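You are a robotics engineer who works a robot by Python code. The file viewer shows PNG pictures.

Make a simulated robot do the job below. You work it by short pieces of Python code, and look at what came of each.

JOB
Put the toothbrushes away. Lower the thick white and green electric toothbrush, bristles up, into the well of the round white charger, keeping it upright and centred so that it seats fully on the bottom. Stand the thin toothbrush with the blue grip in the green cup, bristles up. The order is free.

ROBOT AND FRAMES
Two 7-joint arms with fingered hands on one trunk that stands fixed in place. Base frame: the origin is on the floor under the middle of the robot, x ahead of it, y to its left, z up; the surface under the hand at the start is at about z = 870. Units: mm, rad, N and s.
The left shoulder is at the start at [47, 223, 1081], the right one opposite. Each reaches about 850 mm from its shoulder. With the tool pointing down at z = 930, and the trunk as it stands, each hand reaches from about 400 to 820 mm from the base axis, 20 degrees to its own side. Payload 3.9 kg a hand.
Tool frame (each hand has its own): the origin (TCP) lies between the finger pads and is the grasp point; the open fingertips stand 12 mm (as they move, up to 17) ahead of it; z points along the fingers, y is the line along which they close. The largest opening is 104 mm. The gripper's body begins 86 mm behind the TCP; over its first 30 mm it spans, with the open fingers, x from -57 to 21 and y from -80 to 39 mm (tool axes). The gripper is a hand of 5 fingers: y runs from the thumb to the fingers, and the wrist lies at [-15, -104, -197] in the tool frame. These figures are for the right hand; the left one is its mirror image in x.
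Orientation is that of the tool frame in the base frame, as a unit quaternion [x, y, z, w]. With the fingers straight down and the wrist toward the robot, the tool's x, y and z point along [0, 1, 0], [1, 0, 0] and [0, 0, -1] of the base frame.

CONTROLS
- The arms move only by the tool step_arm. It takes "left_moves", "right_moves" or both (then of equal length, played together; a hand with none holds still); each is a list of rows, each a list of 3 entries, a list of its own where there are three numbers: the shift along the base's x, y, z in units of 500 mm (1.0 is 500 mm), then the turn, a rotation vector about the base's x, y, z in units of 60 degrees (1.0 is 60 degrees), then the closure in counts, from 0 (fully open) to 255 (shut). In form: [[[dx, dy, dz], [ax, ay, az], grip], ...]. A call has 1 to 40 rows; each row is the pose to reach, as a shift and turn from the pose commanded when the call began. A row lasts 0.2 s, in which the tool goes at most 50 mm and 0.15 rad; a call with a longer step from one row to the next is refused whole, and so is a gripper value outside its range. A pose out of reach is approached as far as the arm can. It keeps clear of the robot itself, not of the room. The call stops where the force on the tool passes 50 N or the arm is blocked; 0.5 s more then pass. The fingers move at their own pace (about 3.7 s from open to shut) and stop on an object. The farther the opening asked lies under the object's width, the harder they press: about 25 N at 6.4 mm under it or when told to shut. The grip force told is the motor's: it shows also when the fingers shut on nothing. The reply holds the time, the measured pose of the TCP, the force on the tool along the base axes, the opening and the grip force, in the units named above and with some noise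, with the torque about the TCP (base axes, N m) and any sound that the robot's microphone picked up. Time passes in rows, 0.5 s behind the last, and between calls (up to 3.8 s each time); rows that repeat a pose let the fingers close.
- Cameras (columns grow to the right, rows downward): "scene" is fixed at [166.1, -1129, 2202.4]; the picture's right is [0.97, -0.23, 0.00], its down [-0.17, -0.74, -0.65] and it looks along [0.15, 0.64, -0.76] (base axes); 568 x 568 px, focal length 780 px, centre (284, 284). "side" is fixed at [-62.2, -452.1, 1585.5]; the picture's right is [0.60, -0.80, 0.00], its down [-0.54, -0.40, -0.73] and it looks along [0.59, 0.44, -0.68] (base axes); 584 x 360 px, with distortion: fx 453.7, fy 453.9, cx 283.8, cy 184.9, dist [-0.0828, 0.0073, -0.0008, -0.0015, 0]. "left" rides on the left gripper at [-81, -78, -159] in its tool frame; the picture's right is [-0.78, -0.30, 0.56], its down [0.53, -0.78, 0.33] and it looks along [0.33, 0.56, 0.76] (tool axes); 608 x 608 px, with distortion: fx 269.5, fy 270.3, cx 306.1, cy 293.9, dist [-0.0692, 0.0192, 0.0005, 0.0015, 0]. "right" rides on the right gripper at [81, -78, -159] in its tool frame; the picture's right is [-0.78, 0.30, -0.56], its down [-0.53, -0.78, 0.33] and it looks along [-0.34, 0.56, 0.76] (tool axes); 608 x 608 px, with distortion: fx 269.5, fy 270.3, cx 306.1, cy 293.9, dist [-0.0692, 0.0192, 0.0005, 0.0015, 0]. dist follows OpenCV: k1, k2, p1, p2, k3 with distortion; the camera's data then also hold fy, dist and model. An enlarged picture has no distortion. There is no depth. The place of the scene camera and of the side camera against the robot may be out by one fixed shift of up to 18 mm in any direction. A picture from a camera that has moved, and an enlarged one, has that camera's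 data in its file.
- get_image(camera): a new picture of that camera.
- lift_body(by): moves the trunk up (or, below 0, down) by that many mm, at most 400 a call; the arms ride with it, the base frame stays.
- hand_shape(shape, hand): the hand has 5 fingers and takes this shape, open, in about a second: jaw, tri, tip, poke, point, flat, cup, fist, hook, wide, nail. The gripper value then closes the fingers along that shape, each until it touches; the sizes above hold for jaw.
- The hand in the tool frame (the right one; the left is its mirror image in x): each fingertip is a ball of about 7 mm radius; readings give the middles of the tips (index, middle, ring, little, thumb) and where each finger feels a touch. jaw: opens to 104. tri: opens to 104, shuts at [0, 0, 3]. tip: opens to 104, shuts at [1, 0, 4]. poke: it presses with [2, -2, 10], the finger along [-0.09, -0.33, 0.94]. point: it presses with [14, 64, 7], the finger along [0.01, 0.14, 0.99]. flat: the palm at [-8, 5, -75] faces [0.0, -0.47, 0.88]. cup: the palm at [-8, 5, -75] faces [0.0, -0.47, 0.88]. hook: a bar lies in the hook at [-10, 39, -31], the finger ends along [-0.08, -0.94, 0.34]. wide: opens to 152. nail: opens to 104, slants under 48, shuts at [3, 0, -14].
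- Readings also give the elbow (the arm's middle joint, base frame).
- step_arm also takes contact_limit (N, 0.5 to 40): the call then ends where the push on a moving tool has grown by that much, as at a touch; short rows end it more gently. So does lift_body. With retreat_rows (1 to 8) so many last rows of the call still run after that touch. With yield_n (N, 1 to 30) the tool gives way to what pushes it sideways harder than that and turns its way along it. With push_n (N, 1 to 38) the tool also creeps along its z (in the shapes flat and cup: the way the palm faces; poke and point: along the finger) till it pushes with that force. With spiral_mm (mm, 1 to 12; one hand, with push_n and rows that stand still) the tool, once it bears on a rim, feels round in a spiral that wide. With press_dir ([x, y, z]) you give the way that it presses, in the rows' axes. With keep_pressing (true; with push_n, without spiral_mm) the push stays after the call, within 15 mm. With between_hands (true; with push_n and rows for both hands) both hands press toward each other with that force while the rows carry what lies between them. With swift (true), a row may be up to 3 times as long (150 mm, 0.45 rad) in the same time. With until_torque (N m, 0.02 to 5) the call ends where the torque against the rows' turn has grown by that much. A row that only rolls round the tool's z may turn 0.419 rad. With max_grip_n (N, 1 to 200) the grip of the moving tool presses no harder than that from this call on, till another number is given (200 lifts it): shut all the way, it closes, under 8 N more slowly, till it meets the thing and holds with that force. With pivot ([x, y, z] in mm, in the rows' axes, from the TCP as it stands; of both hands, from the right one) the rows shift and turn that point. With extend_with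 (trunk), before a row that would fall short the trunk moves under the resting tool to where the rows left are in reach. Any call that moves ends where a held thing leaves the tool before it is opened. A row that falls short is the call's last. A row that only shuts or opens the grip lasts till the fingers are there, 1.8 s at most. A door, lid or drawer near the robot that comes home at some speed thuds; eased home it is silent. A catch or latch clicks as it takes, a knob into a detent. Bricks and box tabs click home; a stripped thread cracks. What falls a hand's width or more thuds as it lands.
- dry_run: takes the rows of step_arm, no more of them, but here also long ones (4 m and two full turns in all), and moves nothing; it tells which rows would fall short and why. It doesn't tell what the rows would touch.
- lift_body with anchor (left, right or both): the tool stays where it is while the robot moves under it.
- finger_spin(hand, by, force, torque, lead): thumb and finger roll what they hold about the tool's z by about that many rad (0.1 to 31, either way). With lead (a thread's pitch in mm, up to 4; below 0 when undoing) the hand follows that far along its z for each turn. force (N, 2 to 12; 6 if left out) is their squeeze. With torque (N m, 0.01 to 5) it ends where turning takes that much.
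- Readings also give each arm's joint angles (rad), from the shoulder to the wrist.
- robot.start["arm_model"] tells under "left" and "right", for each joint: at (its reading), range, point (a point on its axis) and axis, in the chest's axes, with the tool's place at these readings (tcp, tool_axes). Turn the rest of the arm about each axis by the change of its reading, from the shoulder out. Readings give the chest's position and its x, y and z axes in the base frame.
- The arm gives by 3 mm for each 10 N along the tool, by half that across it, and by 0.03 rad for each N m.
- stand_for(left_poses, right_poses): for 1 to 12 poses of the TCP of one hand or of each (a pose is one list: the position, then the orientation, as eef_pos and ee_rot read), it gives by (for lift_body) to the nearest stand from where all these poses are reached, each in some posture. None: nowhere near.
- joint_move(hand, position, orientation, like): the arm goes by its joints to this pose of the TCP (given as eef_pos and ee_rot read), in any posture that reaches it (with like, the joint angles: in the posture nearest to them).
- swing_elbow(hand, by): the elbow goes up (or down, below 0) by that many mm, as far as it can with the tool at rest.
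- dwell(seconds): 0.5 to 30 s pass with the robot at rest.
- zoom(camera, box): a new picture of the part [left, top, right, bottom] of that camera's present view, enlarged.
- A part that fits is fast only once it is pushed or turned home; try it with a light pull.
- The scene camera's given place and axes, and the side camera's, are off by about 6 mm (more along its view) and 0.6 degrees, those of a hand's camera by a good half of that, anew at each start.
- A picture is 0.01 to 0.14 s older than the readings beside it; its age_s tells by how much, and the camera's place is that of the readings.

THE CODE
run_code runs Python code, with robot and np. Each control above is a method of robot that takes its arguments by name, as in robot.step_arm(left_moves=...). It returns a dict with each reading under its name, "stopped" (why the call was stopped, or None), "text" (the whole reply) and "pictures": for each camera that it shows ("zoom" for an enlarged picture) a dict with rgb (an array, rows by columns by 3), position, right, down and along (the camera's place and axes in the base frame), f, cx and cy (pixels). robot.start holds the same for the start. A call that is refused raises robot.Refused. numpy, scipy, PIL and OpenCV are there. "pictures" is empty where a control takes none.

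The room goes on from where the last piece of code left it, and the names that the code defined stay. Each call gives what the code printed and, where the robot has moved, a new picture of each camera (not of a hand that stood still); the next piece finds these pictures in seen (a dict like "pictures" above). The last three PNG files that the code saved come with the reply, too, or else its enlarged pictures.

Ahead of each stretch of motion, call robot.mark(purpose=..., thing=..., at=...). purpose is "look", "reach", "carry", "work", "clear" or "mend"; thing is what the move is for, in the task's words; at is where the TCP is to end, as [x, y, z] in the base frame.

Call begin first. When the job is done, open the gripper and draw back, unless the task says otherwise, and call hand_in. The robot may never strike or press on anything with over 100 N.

Request:
begin()

```text
The code runs in /workdir/runs/start0.
t: 0.0
left_eef_pos: [546.4, -6.0, 1107.5]
left_ee_rot: [0.707, 0.707, 0.0, -0.001]
left_contact_force: [0.4, 0.7, -0.4]
left_wrist_torque: [0.01, 0.01, 0.03]
left_grip_width: 103.3
left_grip_force: 0.2
left_shape: jaw
left_fingertips: [[-5.3, 57.0, 2.4], [11.1, 58.9, 4.2], [27.2, 59.6, 0.2], [42.8, 57.5, -18.8], [0.1, -59.1, 1.1]]
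left_joint angles: [2.002, 0.215, -1.262, 1.44, -1.939, 1.745, -2.002]
left_elbow: [356.0, 274.5, 1185.5]
right_eef_pos: [440.5, -341.2, 1122.1]
right_ee_rot: [0.707, 0.707, 0.0, -0.001]
right_contact_force: [0.7, 0.5, -0.2]
right_wrist_torque: [0.03, 0.02, 0.0]
right_grip_width: 103.8
right_grip_force: 0.1
right_shape: jaw
right_fingertips: [[5.9, 58.9, 3.0], [-10.5, 58.6, 4.3], [-28.3, 58.5, 0.1], [-42.8, 57.1, -19.1], [0.9, -58.7, 3.0]]
right_joint angles: [0.056, 2.1, 0.531, 1.915, 1.871, -1.21, 0.604]
right_elbow: [76.6, -501.6, 1255.1]
trunk travel left (down, up): [-203.0, 189.0]
chest position: [8.2, -1.8, 1085.9]
chest axes: [[0.9916, 0.0002, -0.1292], [0.0, 1.0, 0.0016], [0.1292, -0.0016, 0.9916]]
at 0 s; pictures: scene, right, left, side
```

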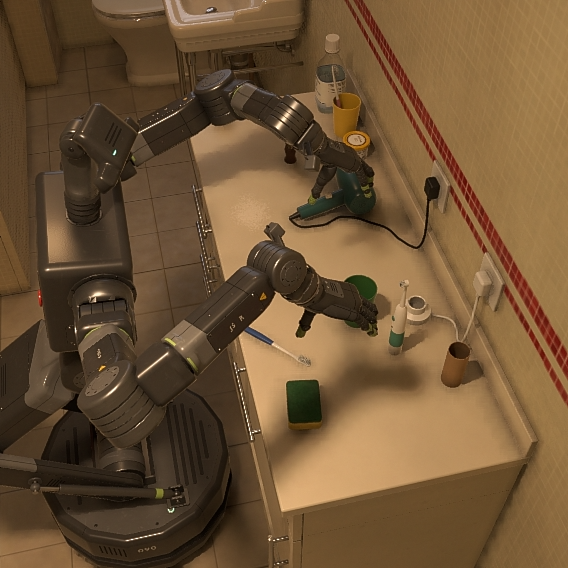

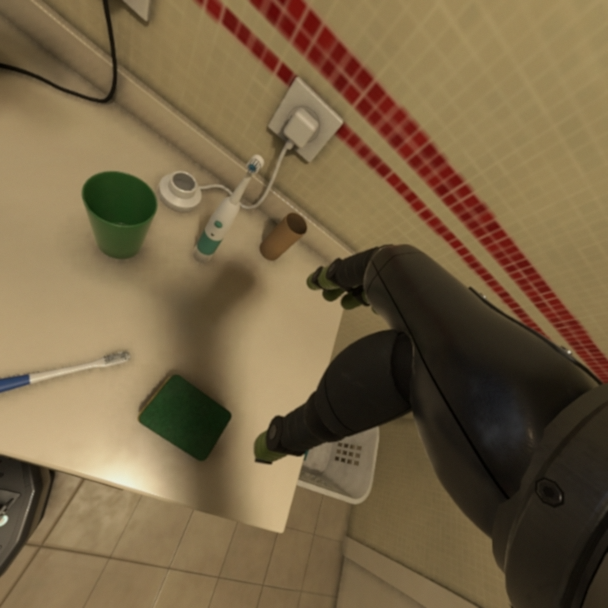

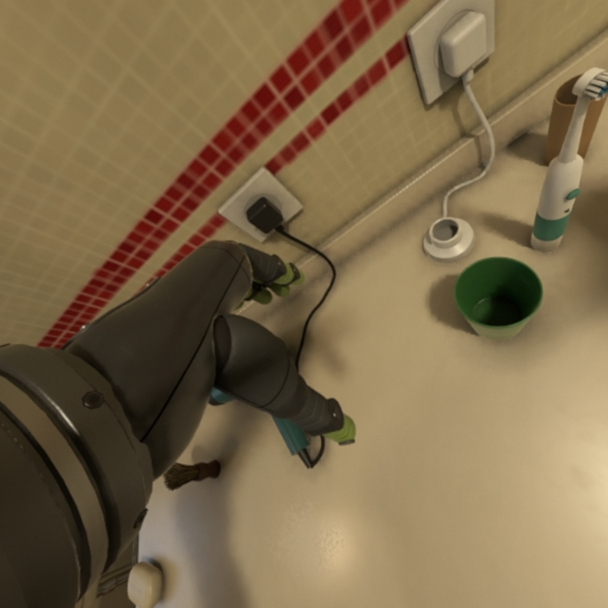

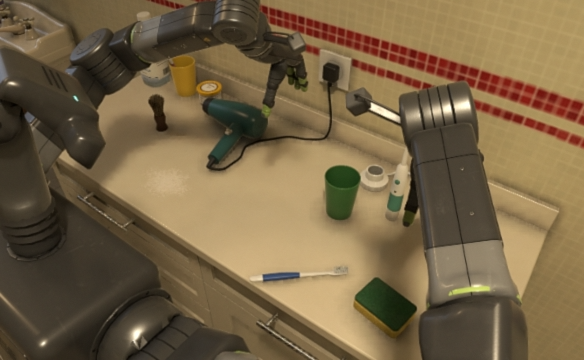

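```python
import json
print({k:v for k,v in robot.start.items() if k not in ('pictures','text')})
for k,p in robot.start['pictures'].items():
    print(k,{a:b for a,b in p.items() if a!='rgb'})
Z={}
Z['s1']=robot.zoom(camera='scene',box=[340,260,480,400])['pictures']['zoom']
Z['d1']=robot.zoom(camera='side',box=[315,130,425,240])['pictures']['zoom']
Z['r1']=robot.zoom(camera='right',box=[150,140,280,270])['pictures']['zoom']
for k,p in Z.items():
    print(k,p['rgb'].shape,{a:b for a,b in p.items() if a!='rgb'})
```

```text
{'stopped': None, 't': 0.0, 'left_eef_pos': [546.4, -6.0, 1107.5], 'left_ee_rot': [0.707, 0.707, 0.0, -0.001], 'left_contact_force': [0.4, 0.7, -0.4], 'left_wrist_torque': [0.01, 0.01, 0.03], 'left_grip_width': 103.3, 'left_grip_force': 0.2, 'left_shape': 'jaw', 'left_fingertips': [[-5.3, 57.0, 2.4], [11.1, 58.9, 4.2], [27.2, 59.6, 0.2], [42.8, 57.5, -18.8], [0.1, -59.1, 1.1]], 'left_joint angles': [2.002, 0.215, -1.262, 1.44, -1.939, 1.745, -2.002], 'left_elbow': [356.0, 274.5, 1185.5], 'right_eef_pos': [440.5, -341.2, 1122.1], 'right_ee_rot': [0.707, 0.707, 0.0, -0.001], 'right_contact_force': [0.7, 0.5, -0.2], 'right_wrist_torque': [0.03, 0.02, 0.0], 'right_grip_width': 103.8, 'right_grip_force': 0.1, 'right_shape': 'jaw', 'right_fingertips': [[5.9, 58.9, 3.0], [-10.5, 58.6, 4.3], [-28.3, 58.5, 0.1], [-42.8, 57.1, -19.1], [0.9, -58.7, 3.0]], 'right_joint angles': [0.056, 2.1, 0.531, 1.915, 1.871, -1.21, 0.604], 'right_elbow': [76.6, -501.6, 1255.1], 'trunk travel left (down, up)': [-203.0, 189.0], 'chest position': [8.2, -1.8, 1085.9], 'chest axes': [[0.9916, 0.0002, -0.1292], [0.0, 1.0, 0.0016], [0.1292, -0.0016, 0.9916]], 'arm_model': {'left': {'at': [2.00259, 0.21537, -1.26152, 1.4392, -1.93854, 1.74463, -2.00207], 'range': [[-1.15192, 2.96706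], [-0.40143, 2.56563], [-2.56563, 2.56563], [0.03491, 2.51327], [-2.86234, 2.86234], [-2.00713, 2.00713], [-3.00197, 3.00197]], 'point': [[38.5, 155.3, 0.2], [38.5, 224.8, 0.1], [125.7, 245.9, 40.4], [330.1, 276.4, 141.6], [364.3, 196.6, 188.8], [399.8, 12.8, 273.9], [438.3, 12.7, 234.7]], 'axis': [[-0.0002, -1.0, 0.0016], [-0.4198, 0.0016, 0.9076], [-0.8867, -0.2141, -0.4097], [0.4588, -0.2988, -0.8368], [-0.1726, 0.8938, -0.4138], [0.6484, 0.4194, 0.6353], [-0.7004, 0.0017, 0.7138]], 'slides': [False, False, False, False, False, False, False], 'tcp': [528.9, -2.7, 91.9], 'tool_axes': [[0.0001, 1.0, -0.0023], [0.9915, 0.0002, 0.1298], [0.1298, -0.0023, -0.9915]]}, 'right': {'at': [0.05637, 2.10033, 0.53006, 1.91445, 1.87117, -1.21004, 0.60441], 'range': [[-1.15192, 2.96706], [-0.40143, 2.56563], [-2.56563, 2.56563], [0.03491, 2.51327], [-2.86234, 2.86234], [-2.00713, 2.00713], [-3.00197, 3.00197]], 'point': [[38.4, -151.8, 0.7], [38.4, -221.3, 0.8], [35.5, -306.0, 50.5], [45.5, -498.6, 176.2], [127.8, -461.7, 216.7], [291.7, -352.4, 275.6], [330.2, -352.5, 236.3]], 'axis': [[-0.0002, -1.0, 0.0016], [-0.9983, 0.0001, -0.0577], [-0.0293, -0.8622, 0.5057], [-0.5476, 0.4371, 0.7135], [0.7972, 0.5315, 0.2862], [0.4048, -0.8224, 0.3998], [0.7005, -0.0022, -0.7137]], 'slides': [False, False, False, False, False, False, False], 'tcp': [420.9, -337.9, 93.5], 'tool_axes': [[0.001, 1.0, -0.0021], [0.9915, -0.0007, 0.1299], [0.1299, -0.0022, -0.9915]]}}}
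scene {'position': array([  166.1, -1129. ,  2202.4]), 'right': array([ 0.9731, -0.2304,  0.    ]), 'down': array([-0.1744, -0.7367, -0.6534]), 'along': array([ 0.1505,  0.6358, -0.757 ]), 'f': 780.3, 'cx': 284.0, 'cy': 284.0, 'age_s': 0.096}
right {'position': array([ 360.8, -259.5, 1280.9]), 'right': array([ 0.2954, -0.7766,  0.5564]), 'down': array([-0.7772, -0.534 , -0.3328]), 'along': array([ 0.5556, -0.3342, -0.7613]), 'f': 269.5, 'cx': 306.1, 'cy': 293.9, 'fy': 270.3, 'dist': array([-0.0692,  0.0192,  0.0005,  0.0015,  0.    ]), 'model': 'radial', 'age_s': 0.117}
left {'position': array([ 468.8,  -88.7, 1266.2]), 'right': array([-0.2949, -0.7759, -0.5576]), 'down': array([-0.7767,  0.5345, -0.3331]), 'along': array([ 0.5565,  0.3348, -0.7603]), 'f': 269.5, 'cx': 306.1, 'cy': 293.9, 'fy': 270.3, 'dist': array([-0.0692,  0.0192,  0.0005,  0.0015,  0.    ]), 'model': 'radial', 'age_s': 0.11}
side {'position': array([ -62.2, -452.1, 1585.5]), 'right': array([ 0.5959, -0.8031,  0.    ]), 'down': array([-0.5447, -0.4042, -0.7348]), 'along': array([ 0.5901,  0.4379, -0.6783]), 'f': 453.7, 'cx': 283.8, 'cy': 184.9, 'fy': 453.9, 'dist': array([-0.0828,  0.0073, -0.0008, -0.0015,  0.    ]), 'model': 'radial', 'age_s': 0.12}
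s1 (568, 568, 3) {'position': array([  166.1, -1129. ,  2202.4]), 'right': array([ 0.9731, -0.2304,  0.    ]), 'down': array([-0.1744, -0.7367, -0.6534]), 'along': array([ 0.1505,  0.6358, -0.757 ]), 'f': 3165.7, 'cx': -227.2, 'cy': 97.4, 'age_s': 0.096}
d1 (359, 584, 3) {'position': array([ -62.2, -452.1, 1585.5]), 'right': array([ 0.5959, -0.8031,  0.    ]), 'down': array([-0.5447, -0.4042, -0.7348]), 'along': array([ 0.5901,  0.4379, -0.6783]), 'f': 1467.9, 'cx': 10.4, 'cy': 179.0, 'age_s': 0.12}
r1 (608, 608, 3) {'position': array([ 360.8, -259.5, 1280.9]), 'right': array([ 0.2954, -0.7766,  0.5564]), 'down': array([-0.7772, -0.534 , -0.3328]), 'along': array([ 0.5556, -0.3342, -0.7613]), 'f': 1194.6, 'cx': 723.6, 'cy': 712.2, 'age_s': 0.117}
at 0 s; pictures: 002_zoom.png, 003_zoom.png, 004_zoom.png
```

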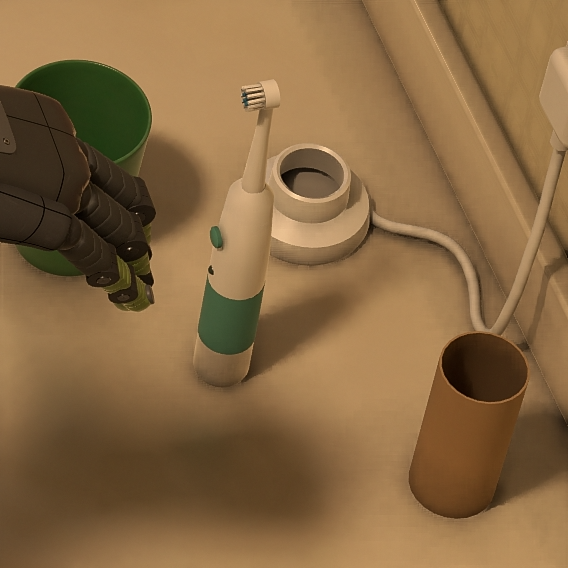

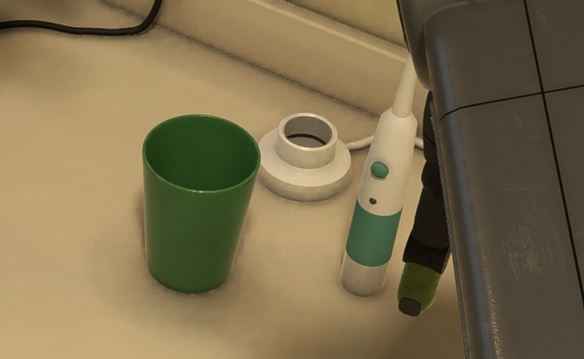

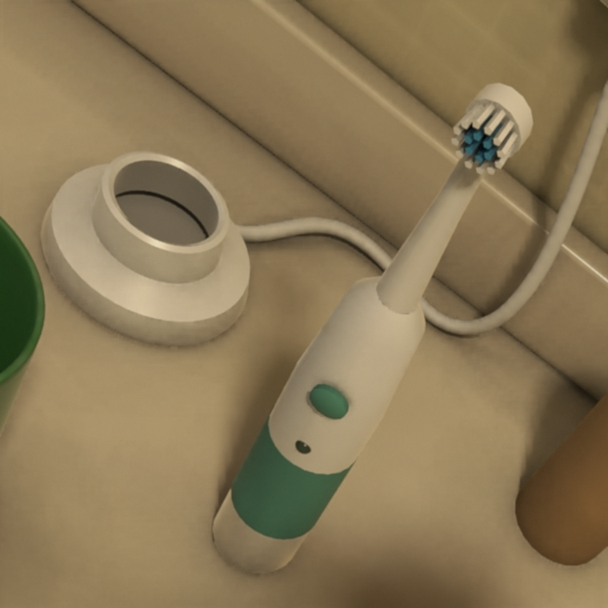

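```python
Z['l1']=robot.zoom(camera='left',box=[410,150,608,348])['pictures']['zoom']
Z['d2']=robot.zoom(camera='side',box=[240,235,360,309])['pictures']['zoom']
Z['s2']=robot.zoom(camera='scene',box=[225,305,335,415])['pictures']['zoom']
for k,p in Z.items():
    print(k,p['rgb'].shape,{a:b for a,b in p.items() if a!='rgb'})
```

```text
s1 (568, 568, 3) {'position': array([  166.1, -1129. ,  2202.4]), 'right': array([ 0.9731, -0.2304,  0.    ]), 'down': array([-0.1744, -0.7367, -0.6534]), 'along': array([ 0.1505,  0.6358, -0.757 ]), 'f': 3165.7, 'cx': -227.2, 'cy': 97.4, 'age_s': 0.096}
d1 (359, 584, 3) {'position': array([ -62.2, -452.1, 1585.5]), 'right': array([ 0.5959, -0.8031,  0.    ]), 'down': array([-0.5447, -0.4042, -0.7348]), 'along': array([ 0.5901,  0.4379, -0.6783]), 'f': 1467.9, 'cx': 10.4, 'cy': 179.0, 'age_s': 0.12}
r1 (608, 608, 3) {'position': array([ 360.8, -259.5, 1280.9]), 'right': array([ 0.2954, -0.7766,  0.5564]), 'down': array([-0.7772, -0.534 , -0.3328]), 'along': array([ 0.5556, -0.3342, -0.7613]), 'f': 1194.6, 'cx': 723.6, 'cy': 712.2, 'age_s': 0.117}
l1 (608, 608, 3) {'position': array([ 468.8,  -88.7, 1266.2]), 'right': array([-0.2949, -0.7759, -0.5576]), 'down': array([-0.7767,  0.5345, -0.3331]), 'along': array([ 0.5565,  0.3348, -0.7603]), 'f': 761.4, 'cx': -296.6, 'cy': 439.3, 'age_s': 0.11}
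d2 (359, 584, 3) {'position': array([ -62.2, -452.1, 1585.5]), 'right': array([ 0.5959, -0.8031,  0.    ]), 'down': array([-0.5447, -0.4042, -0.7348]), 'along': array([ 0.5901,  0.4379, -0.6783]), 'f': 2170.1, 'cx': 213.1, 'cy': -240.1, 'age_s': 0.12}
s2 (568, 568, 3) {'position': array([  166.1, -1129. ,  2202.4]), 'right': array([ 0.9731, -0.2304,  0.    ]), 'down': array([-0.1744, -0.7367, -0.6534]), 'along': array([ 0.1505,  0.6358, -0.757 ]), 'f': 4029.1, 'cx': 304.7, 'cy': -108.4, 'age_s': 0.096}
at 0 s; pictures: 005_zoom.png, 006_zoom.png, 007_zoom.png
```

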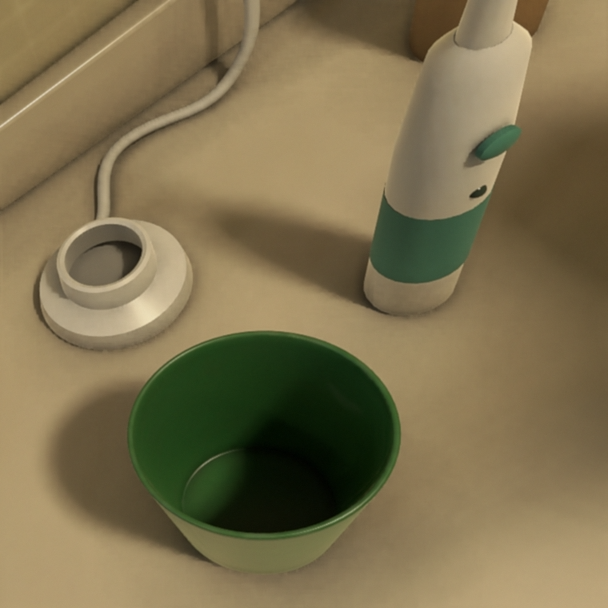

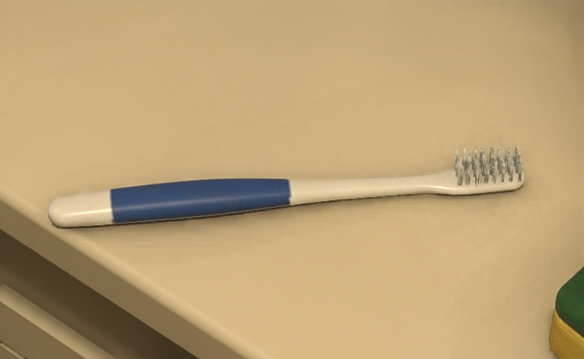

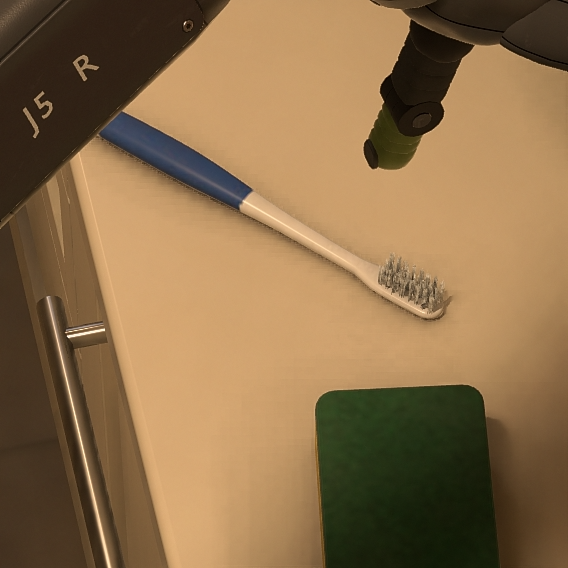

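```python
import cv2
from PIL import Image, ImageDraw
from scipy.spatial.transform import Rotation as Rot
from scipy.optimize import least_squares
np.set_printoptions(precision=3,suppress=True,linewidth=160)
def ray(p,u,v):
    if 'dist' in p and p['dist'] is not None:
        K=np.array([[p['f'],0,p['cx']],[0,p.get('fy',p['f']),p['cy']],[0,0,1.]])
        x,y=cv2.undistortPointsIter(np.array([[[u,v]]],float),K,np.array(p['dist']),None,None,(3,100,1e-9))[0,0]
    else:
        x=(u-p['cx'])/p['f'];y=(v-p['cy'])/p.get('fy',p['f'])
    d=np.array(p['right'])*x+np.array(p['down'])*y+np.array(p['along'])
    return np.array(p['position'],float),d/np.linalg.norm(d)
def proj(p,X):
    X=np.atleast_2d(np.array(X,float))-p['position']
    c=np.stack([X@p['right'],X@p['down'],X@p['along']],1)
    x=c[:,0]/c[:,2];y=c[:,1]/c[:,2]
    if 'dist' in p and p['dist'] is not None:
        k1,k2,p1,p2,k3=p['dist'];r2=x*x+y*y;s=1+k1*r2+k2*r2*r2+k3*r2**3
        x,y=x*s+2*p1*x*y+p2*(r2+2*x*x),y*s+p1*(r2+2*y*y)+2*p2*x*y
    return np.stack([p['f']*x+p['cx'],p.get('fy',p['f'])*y+p['cy']],1)
def onz(p,u,v,z):
    o,d=ray(p,u,v);return o+d*(z-o[2])/d[2]
def tri(obs):
    A=np.zeros((3,3));b=np.zeros(3);rs=[ray(*o) for o in obs]
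    for o,d in rs:
        M=np.eye(3)-np.outer(d,d);A+=M;b+=M@o
    X=np.linalg.solve(A,b)
    return X,np.array([np.linalg.norm(np.cross(X-o,d)) for o,d in rs])
s1,d1,r1,l1,d2,s2=[Z[k] for k in ('s1','d1','r1','l1','d2','s2')]
print('well top',tri([(s1,311.5,172),(d1,307,131.5),(r1,166,202),(l1,104,256)]), tri([(r1,166,202),(l1,104,256)]))
print('button',tri([(s1,216,237),(d1,380,170),(r1,329,401),(l1,497,142)]),tri([(r1,329,401),(l1,497,142)]))
print('led',tri([(s1,211,270),(d1,373,201),(r1,303,447),(l1,479,191)]),tri([(r1,303,447),(l1,479,191)]))
print('cup top',tri([(d1,201,153),(l1,264,434),(robot.start['pictures']['right'],119,198)]))
print('blue/white',tri([(d2,290,192),(s2,246,201),(robot.start['pictures']['right'],29,379)]))
print('head tip',tri([(d2,524,180),(s2,443,314),(robot.start['pictures']['right'],130,358)]))
for z in (870,876):
  print(z,onz(d2,49,212,z),onz(d2,112,206,z),onz(d2,290,192,z),onz(d2,524,180,z))
  print(z,onz(s2,246,201,z),onz(s2,443,314,z), onz(robot.start['pictures']['right'],29,379,z),onz(robot.start['pictures']['right'],130,358,z))
Z['r2']=robot.zoom(camera='right',box=[0,300,150,450])['pictures']['zoom']
Z['l2']=robot.zoom(camera='left',box=[490,50,608,260])['pictures']['zoom']
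Z['r3']=robot.zoom(camera='right',box=[70,155,210,275])['pictures']['zoom']
```

```text
well top (array([ 683.594, -157.307,  911.186]), array([5.231, 3.332, 8.665, 5.045])) (array([ 669.291, -157.02 ,  925.978]), array([4.745, 4.745]))
button (array([ 595.257, -242.305,  986.082]), array([3.837, 2.978, 7.328, 3.715])) (array([ 589.359, -240.364,  991.219]), array([4.833, 4.833]))
led (array([ 595.275, -242.527,  960.125]), array([4.041, 3.153, 7.67 , 3.813])) (array([ 589.343, -240.642,  965.601]), array([5.089, 5.089]))
cup top (array([ 545.381, -143.378,  987.539]), array([2.629, 5.856, 7.912]))
blue/white (array([ 360.879, -174.126,  887.571]), array([2.086, 7.548, 8.777]))
head tip (array([ 424.966, -242.368,  878.715]), array([3.172, 7.581, 9.844]))
870 [309.208 -95.442 870.   ] [ 326.342 -113.719  870.   ] [ 374.035 -166.668  870.   ] [ 434.851 -238.817  870.   ]
870 [ 369.021 -167.331  870.   ] [ 433.416 -240.21   870.   ] [ 352.939 -165.577  870.   ] [ 416.618 -239.224  870.   ]
876 [306.093 -98.433 876.   ] [ 323.083 -116.556  876.   ] [ 370.377 -169.062  876.   ] [ 430.683 -240.605  876.   ]
876 [ 368.107 -171.662  876.   ] [ 432.213 -244.213  876.   ] [ 353.054 -166.948  876.   ] [ 415.803 -239.52   876.   ]
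at 0 s; pictures: 008_zoom.png, 009_zoom.png, 010_zoom.png
```

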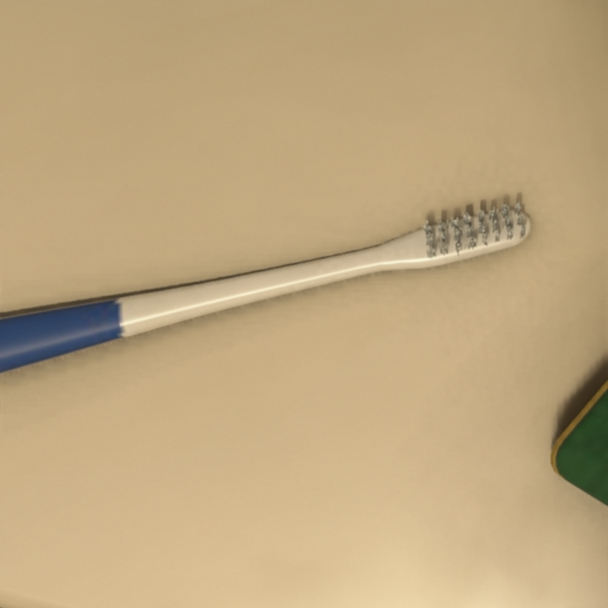

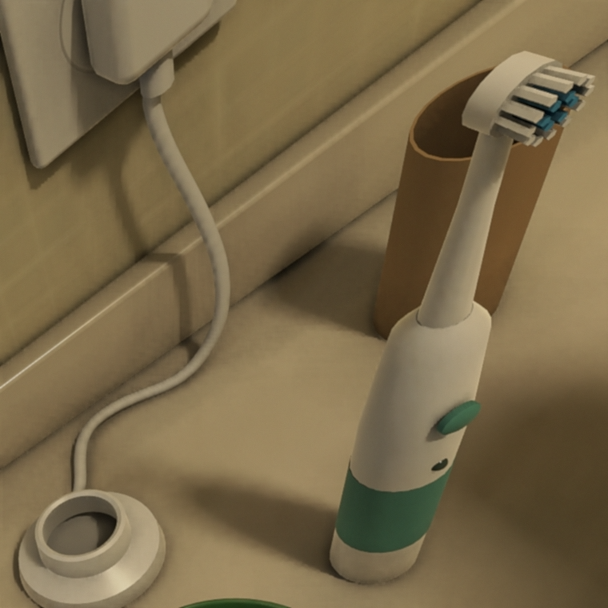

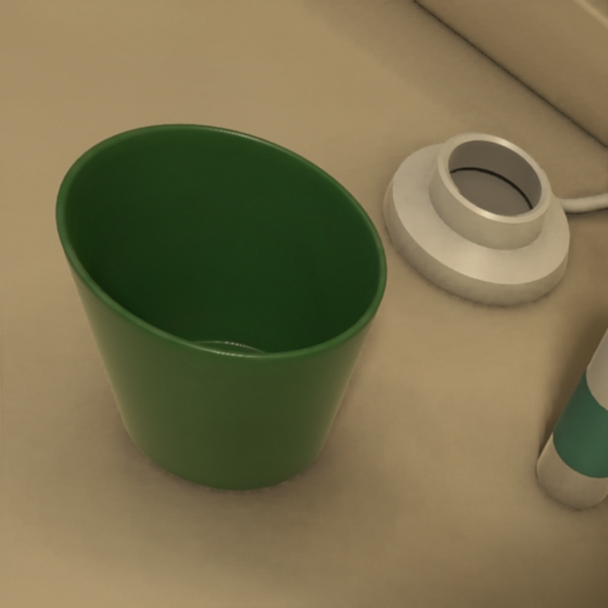

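```python
def zm(name,cam,box):
    Z[name]=robot.zoom(camera=cam,box=box)['pictures']['zoom'];return Z[name]
zm('r4','right',[250,65,355,170]);zm('l4','left',[395,0,510,115]);zm('s4','scene',[440,235,535,330])
```

```text
at 0 s; pictures: 011_zoom.png, 012_zoom.png, 013_zoom.png
```

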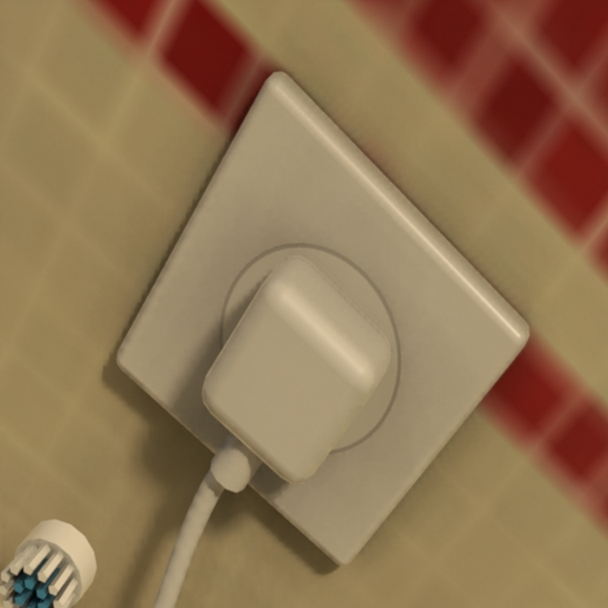

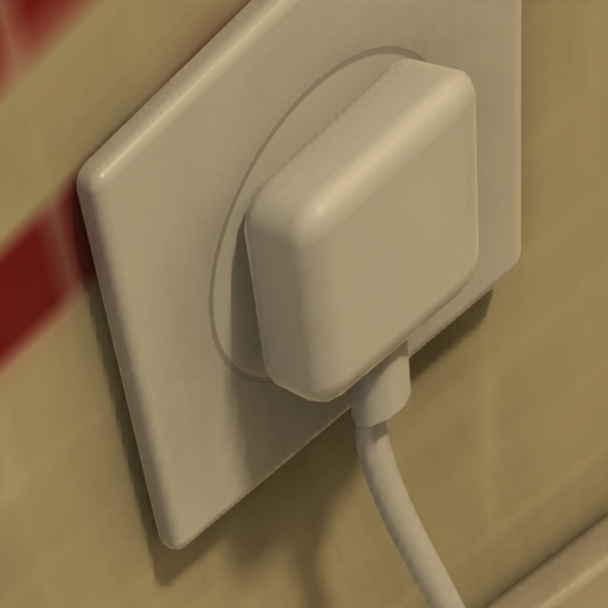

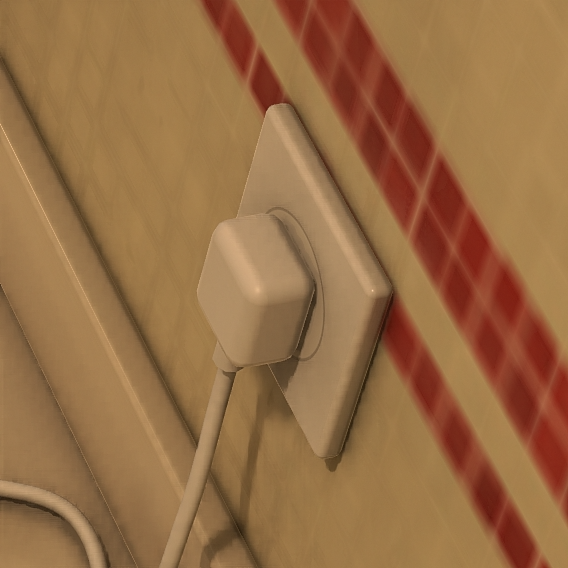

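```python
S0=robot.start
def pose(r,h='right'):
    return np.array(r[h+'_eef_pos'],float),Rot.from_quat(r[h+'_ee_rot'])
def tips(r,h='right'):
    p,R=pose(r,h);return p+R.apply(np.array(r[h+'_fingertips']))
def overlay(p,pts,name,rad=None,lines=None,scale=1):
    im=Image.fromarray(p['rgb']).convert('RGB')
    if scale!=1: im=im.resize((int(im.width*scale),int(im.height*scale)),Image.LANCZOS)
    d=ImageDraw.Draw(im)
    for X in pts:
        u,v=proj(p,X)[0]*scale
        r=2 if rad is None else scale*rad*p['f']/np.dot(np.array(X)-p['position'],p['along'])
        d.ellipse([u-r,v-r,u+r,v+r],outline=(255,0,255))
    for L in (lines or []):
        d.line([tuple(q) for q in proj(p,L)*scale],fill=(0,255,255))
    im.save(name)
T=np.vstack([tips(S0,'right'),tips(S0,'left')])
overlay(zm('s5','scene',[288,270,388,370]),T,'a.png',7)
overlay(zm('d5','side',[250,45,370,125]),T,'b.png',7)
overlay(zm('r5','right',[200,250,420,470]),T[:5],'c.png',7)
```

```text
at 0 s; pictures: a.png, b.png, c.png
```

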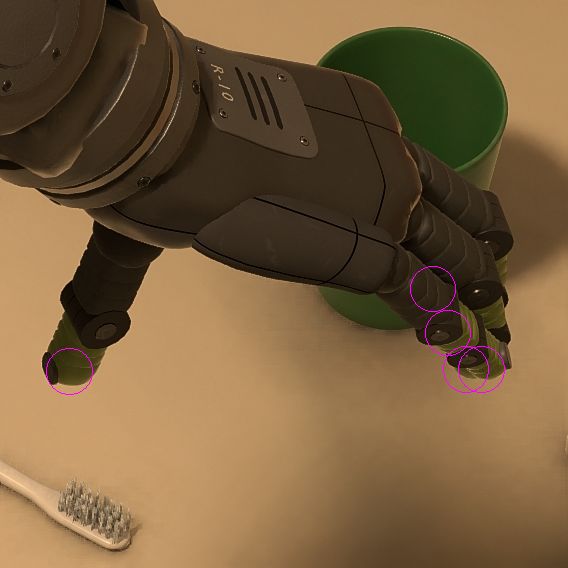

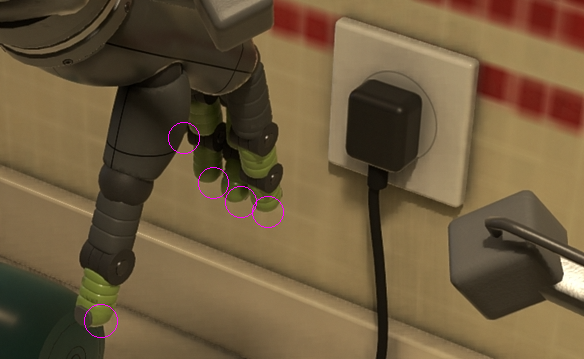

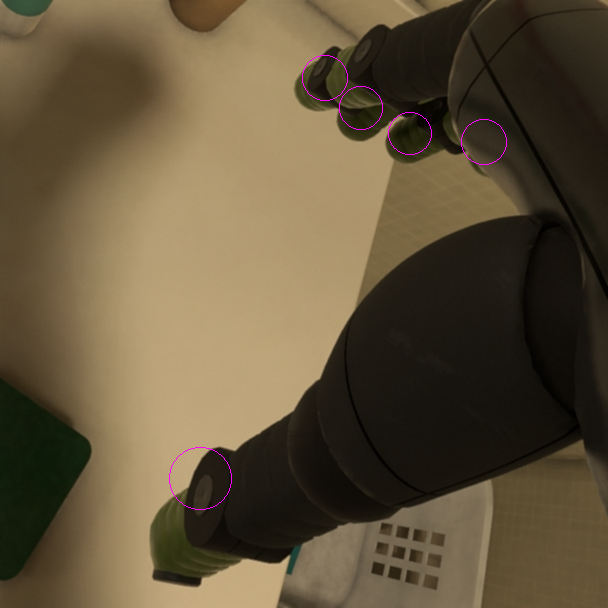

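```python
overlay(zm('l5','left',[192,240,412,460]),T[5:],'a.png',7)
overlay(zm('s6','scene',[295,135,395,235]),T,'b.png',7)
overlay(zm('l6','left',[210,155,310,255]),T[5:],'c.png',7)
r=robot.get_image(camera='right');print({k:v for k,v in r.items() if k!='pictures'})
```

```text
{'stopped': None, 'text': 'taken', 'taken': ''}
at 0 s; pictures: a.png, b.png, c.png
```

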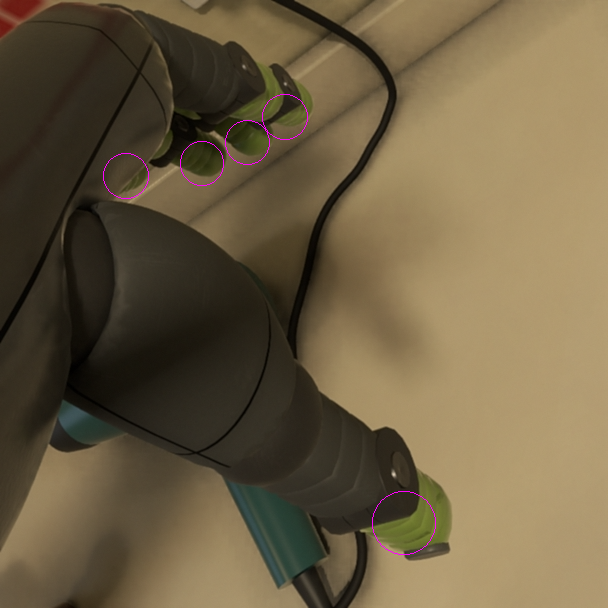

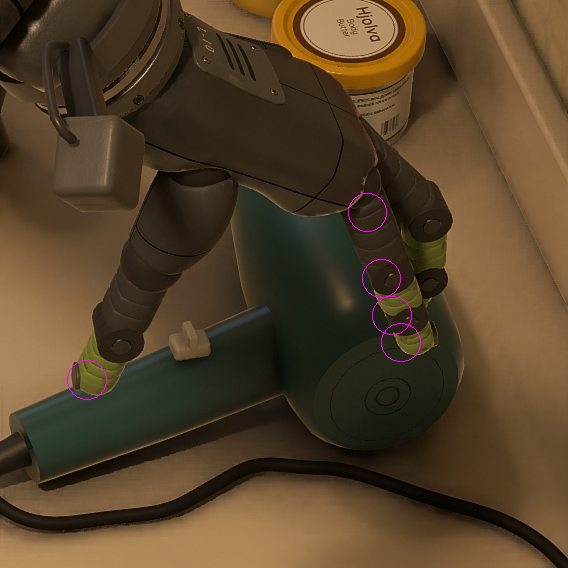

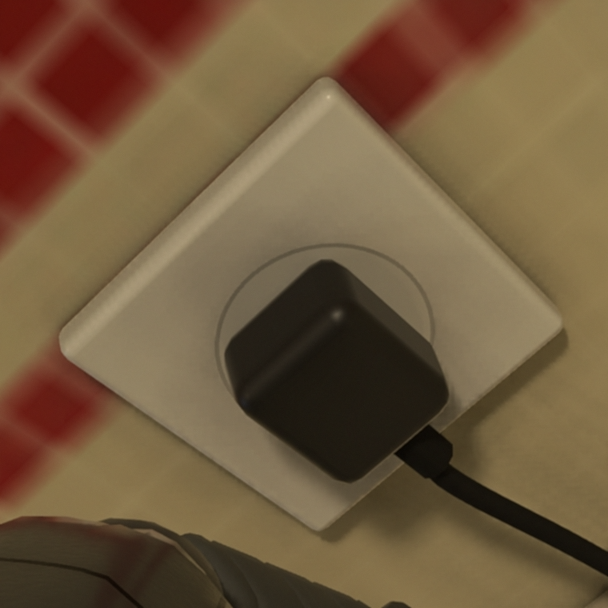

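```python
zm('r7','right',[125,360,305,540]);zm('s7','scene',[230,370,380,520]);zm('d7','side',[325,268,445,342])
```

```text
at 0 s; pictures: 021_zoom.png, 022_zoom.png, 023_zoom.png
```

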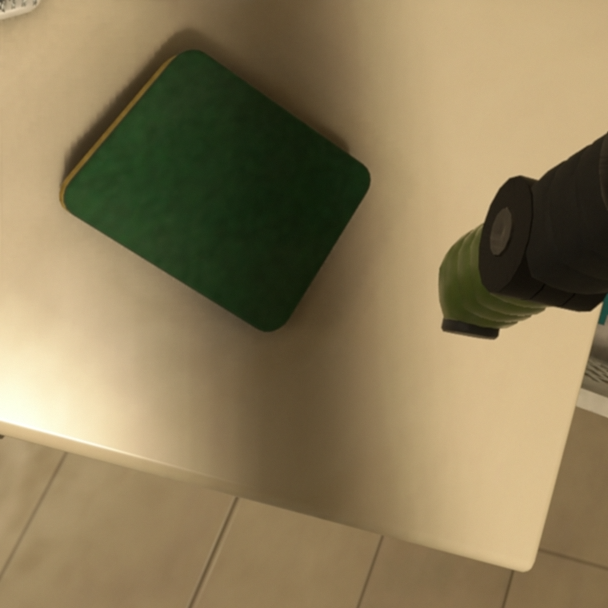

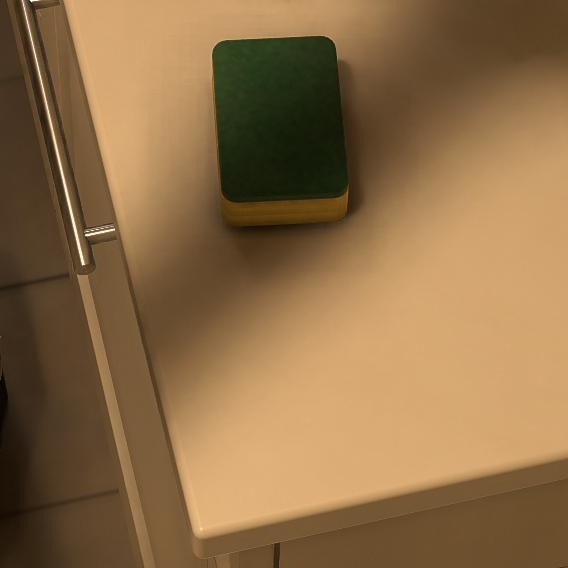

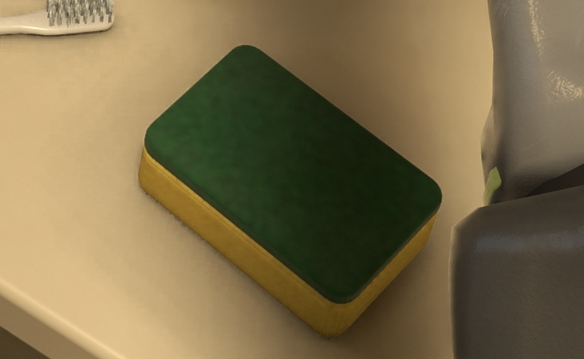

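```python
camof={'s':'scene','d':'side','r':'right','l':'left'}
def corr(p,c):
    # c: shift (cam axes, mm) and rotation (cam axes, rad)
    A=np.stack([p['right'],p['down'],p['along']],1)
    U,_,Vt=np.linalg.svd(A);A=U@Vt
    B=A@Rot.from_rotvec(c[3:6]).as_matrix()
    q=dict(p);q['position']=np.array(p['position'])+A@c[:3];q['right'],q['down'],q['along']=B.T
    return q
F={
'well':[('s1',311.5,172),('d1',307,131.5),('r1',166,202),('l1',104,256)],
'button':[('s1',216,237),('d1',380,170),('r1',329,401),('l1',497,142)],
'led':[('s1',211,270),('d1',373,201),('r1',303,447),('l1',479,191)],
'junc':[('d2',290,190),('s2',247,200),('r2',121,317)],
'htip':[('d2',524,180),('s2',443,314),('r2',531,222)],
'k1TL':[('r4',278,76),('l4',90,180),('s4',272,108)],
'k1TR':[('r4',524,338),('s4',378,295)],
'k1BR':[('r4',343,564),('l4',519,260),('s4',323,456)],
'k1BL':[('r4',119,360),('l4',177,547)],
'k2TL':[('l6',63,348),('d5',337,22)],'k2TR':[('l6',327,84),('d5',476,63)],'k2BR':[('l6',562,323),('d5',461,205)],'k2BL':[('l6',319,529),('d5',330,162)],
'sp1':[('s7',211,41),('r7',57,200),('d7',139,137)],'sp2':[('s7',334,35),('r7',185,42),('d7',245,38)],
'sp3':[('s7',349,190),('r7',376,174),('d7',449,193)],'sp4':[('s7',222,197),('r7',273,339),('d7',340,301)],
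'corner':[('r7',530,573),('s7',197,538)],
'neck':[('s1',253.5,185),('r1',399,297),('l2',445,314),('d1',400,112)],
}
TR=tips(S0,'right');TL=tips(S0,'left')
nom=np.array([[6,59,3],[-11,59,4],[-28,60,0],[-43,57,-19],[0,-60,2]],float)
p_,R_=pose(S0,'right');TR=p_+R_.apply(nom);p_,R_=pose(S0,'left');TL=p_+R_.apply(nom*[-1,1,1])
K=[('r5',185,541,TR[4]),('r5',361,118,TR[1]),('r5',410,140,TR[2]),('r5',319,87,TR[0]),
('l5',420,516,TL[4]),('l5',202,154,TL[2]),('l5',248,135,TL[1]),('l5',291,104,TL[0]),
('s5',68,362,TR[4]),('s6',95,377,TL[4]),('s6',414,336,TL[0]),('d5',96,309,TL[4]),('d5',265,197,TL[0]),('d5',236,187,TL[1]),('d5',208,166,TL[2]),('d1',416,295,TR[4])]
names=list(F);X0=np.array([tri([(Z[n],u,v) for n,u,v in F[k]])[0] for k in names])
cams='sdrl'
def res(x,verbose=False):
    C={c:x[6*i:6*i+6] for i,c in enumerate(cams)};X=x[24:].reshape(-1,3);out=[]
    P={n:corr(Z[n],C[n[0]]) for n in Z}
    for k,Xk in zip(names,X):
        for n,u,v in F[k]:
            p=P[n];e=(proj(p,Xk)[0]-[u,v])*np.dot(Xk-p['position'],p['along'])/p['f'];out+=list(e/(0.5 if k in('well','led','button','neck') else 1.0))
            if verbose:print(k,n,e)
    for n,u,v,Xk in K:
        p=P[n];e=(proj(p,Xk)[0]-[u,v])*np.dot(Xk-p['position'],p['along'])/p['f'];out+=list(e/1.0)
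        if verbose:print('tip',n,e)
    for c in cams:
        s=np.array([12,12,20,.0105,.0105,.0105]) if c in 'sd' else np.array([4,4,10,.006,.006,.006])
        out+=list(C[c]/s)
    return np.array(out)
sol=least_squares(res,np.r_[np.zeros(24),X0.ravel()],loss='soft_l1',x_scale=np.r_[np.tile([1,1,1,.002,.002,.002],4),np.ones(X0.size)])
res(sol.x,True)
CC={camof[c]:sol.x[6*i:6*i+6] for i,c in enumerate(cams)};print(CC)
PT=dict(zip(names,sol.x[24:].reshape(-1,3)))
for k in PT:print(k,PT[k])
```

```text
well s1 [-0.303 -0.   ]
well d1 [0.039 0.104]
well r1 [0.175 0.034]
well l1 [-0.276 -0.106]
button s1 [0.231 0.039]
button d1 [-0.217 -0.126]
button r1 [ 0.173 -0.024]
button l1 [0.155 0.275]
led s1 [ 0.222 -0.043]
led d1 [-0.125 -0.021]
led r1 [ 0.121 -0.042]
led l1 [0.138 0.24 ]
junc d2 [-0.172  0.195]
junc s2 [ 0.368 -0.282]
junc r2 [0.074 0.245]
htip d2 [ 0.075 -0.703]
htip s2 [-0.096  0.704]
htip r2 [-0.257  0.058]
k1TL r4 [-0.637  0.346]
k1TL l4 [ 0.265 -0.228]
k1TL s4 [ 0.299 -0.638]
k1TR r4 [0.005 0.197]
k1TR s4 [ 0.044 -0.232]
k1BR r4 [ 0.673 -0.054]
k1BR l4 [-0.493  0.038]
k1BR s4 [-0.512  0.383]
k1BL r4 [ 0.029 -0.02 ]
k1BL l4 [0.015 0.029]
k2TL l6 [0.312 0.146]
k2TL d5 [-0.013 -0.368]
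k2TR l6 [0.111 0.084]
k2TR d5 [ 0.022 -0.143]
k2BR l6 [-0.228 -0.642]
k2BR d5 [-0.4   0.52]
k2BL l6 [0.018 0.131]
k2BL d5 [ 0.106 -0.078]
sp1 s7 [0.953 0.271]
sp1 r7 [-0.744  0.562]
sp1 d7 [ 0.209 -0.266]
sp2 s7 [-0.135 -0.068]
sp2 r7 [ 0.733 -0.131]
sp2 d7 [-0.636  0.134]
sp3 s7 [0.086 0.306]
sp3 r7 [-0.031  0.192]
sp3 d7 [-0.145 -0.365]
sp4 s7 [-0.011 -0.554]
sp4 r7 [-0.361 -0.155]
sp4 d7 [0.692 0.519]
corner r7 [ 0.103 -0.142]
corner s7 [-0.23  -0.003]
neck s1 [-0.472  0.291]
neck r1 [-0.512 -0.249]
neck l2 [-0.165 -0.329]
neck d1 [0.527 0.055]
tip r5 [ 0.286 -0.303]
tip r5 [-0.278  0.076]
tip r5 [0.03 0.25]
tip r5 [ 0.077 -0.194]
tip l5 [-0.877  0.566]
tip l5 [0.574 0.497]
tip l5 [ 1.111 -0.431]
tip l5 [-0.206 -0.403]
tip s5 [ 0.393 -0.075]
tip s6 [-0.62  -1.081]
tip s6 [ 0.486 -0.059]
tip d5 [-0.454 -0.094]
tip d5 [ 0.787 -0.145]
tip d5 [0.103 0.037]
tip d5 [-0.168  0.551]
tip d1 [-0.197  0.19 ]
{'scene': array([ 7.845,  2.262, -1.108, -0.001, -0.007, -0.002]), 'side': array([ 2.511,  4.409, -0.435, -0.002, -0.001,  0.002]), 'right': array([ 1.306, -4.424, 14.106, -0.005,  0.005,  0.002]), 'left': array([-0.981,  2.883,  1.842,  0.001, -0.002,  0.003])}
well [ 685.109 -159.296  905.677]
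button [ 596.622 -244.455  980.898]
led [ 596.771 -244.595  954.716]
junc [ 365.439 -174.354  875.526]
htip [ 429.836 -243.948  869.276]
k1TL [ 778.708 -218.488 1100.594]
k1TR [ 780.105 -299.928 1099.315]
k1BR [ 778.216 -300.227 1019.177]
k1BL [ 777.989 -218.52  1019.015]
k2TL [ 774.065   59.717 1102.306]
k2TR [ 782.728  -19.082 1099.281]
k2BR [ 781.843  -19.418 1016.603]
k2BL [ 784.267   65.221 1013.27 ]
sp1 [ 367.52  -288.222  900.383]
sp2 [ 430.475 -298.407  900.062]
sp3 [ 414.288 -391.28   900.24 ]
sp4 [ 351.04  -379.488  899.908]
corner [ 301.091 -539.298  866.615]
neck [ 610.904 -244.617 1017.034]
at 0 s; pictures: none, as the robot has not moved
```

```python
def cz(name): return corr(Z[name],CC[camof[name[0]]])
def circ(c,r,n=60):
    t=np.linspace(0,2*np.pi,n);return np.array(c)+np.stack([r*np.cos(t),r*np.sin(t),0*t],1)
zm('r8','right',[155,165,207,217]);zm('l8','left',[418,208,480,270]);zm('s8','scene',[400,288,438,326])
for n,f in (('r8','a.png'),('l8','b.png'),('s8','c.png')):
    w=PT['well']
    overlay(cz(n),[w],f,lines=[circ(w,16.5),circ(w,20.5),circ([w[0],w[1],868],33)])
```

```text
at 0 s; pictures: a.png, b.png, c.png
```

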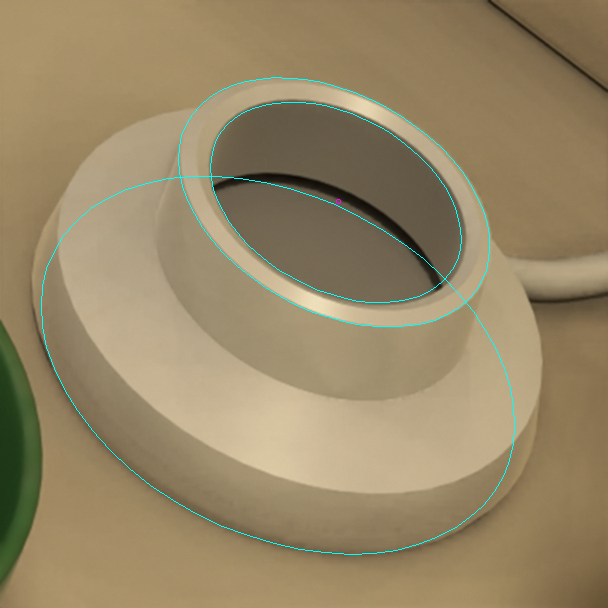

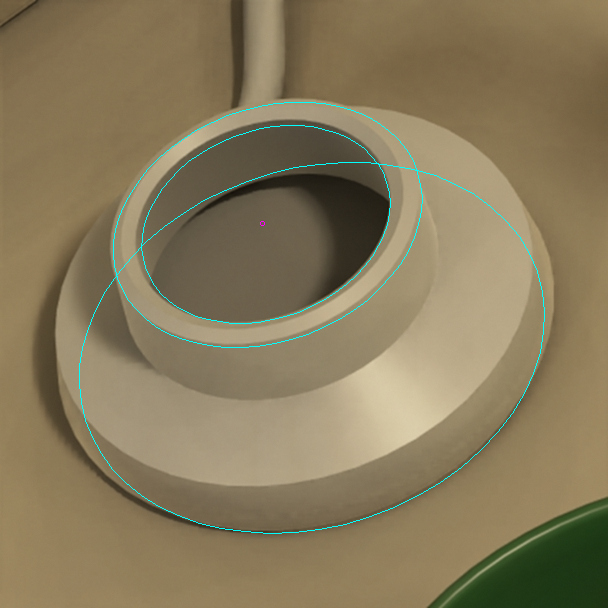

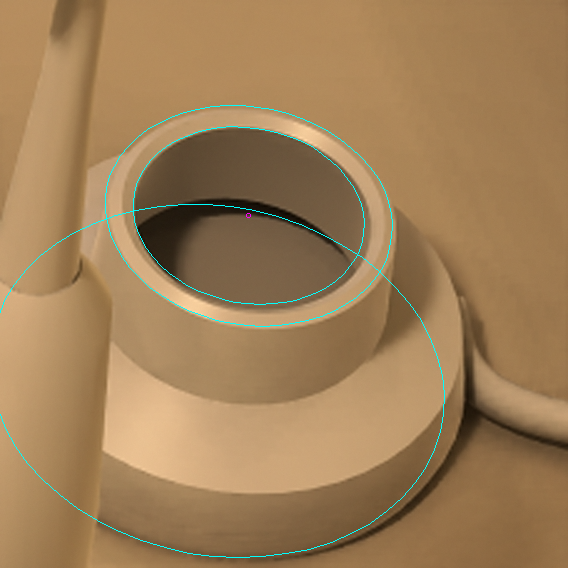

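```python
w=PT['well']
# well floor depth and table height
def zfit(p,u,v,c,r):
    f=lambda z:np.linalg.norm(onz(p,u,v,z[0])[:2]-c[:2])-r
    return least_squares(f,[880]).x[0]
print('floor',zfit(cz('r8'),350,196,w,16.7),zfit(cz('s8'),225,199,w,16.7),zfit(cz('l8'),270,177,w,16.7))
for r in (35,35.5):print('table',r,zfit(cz('r8'),250,540,w,r),zfit(cz('s8'),235,557,w,r),zfit(cz('l8'),330,528,w,r))
def sil(p,c,prof):
    c=np.array(c[:2]);v=c-p['position'][:2];D=np.linalg.norm(v);v/=D;n=np.array([-v[1],v[0]]);L=[]
    for s in (1,-1):
        L.append(np.array([np.r_[c+s*n*r*np.sqrt(1-(r/D)**2)-v*r*r/D,z] for z,r in prof]))
    return L
b=np.array([610.9,-244.6]);prof=[(870,15),(1000,15)]
zm('r9','right',[182,190,257,265]);zm('l9','left',[505,150,608,253]);zm('s9','scene',[366,298,426,358])
for n,f in (('r9','a.png'),('l9','b.png'),('s9','c.png')):
    p=cz(n);overlay(p,[],f,lines=sil(p,b,prof)+[circ([*b,z],r) for z,r in ((870,15),(897,15),(940,15),(1017,7))])
```

```text
floor 889.3435488591289 889.039200086423 891.943828311454
table 35 869.9193001866054 870.708537848549 871.8759334908011
table 35.5 870.6042291914313 871.3482898619359 872.8920833218664
at 0 s; pictures: a.png, b.png, c.png
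```

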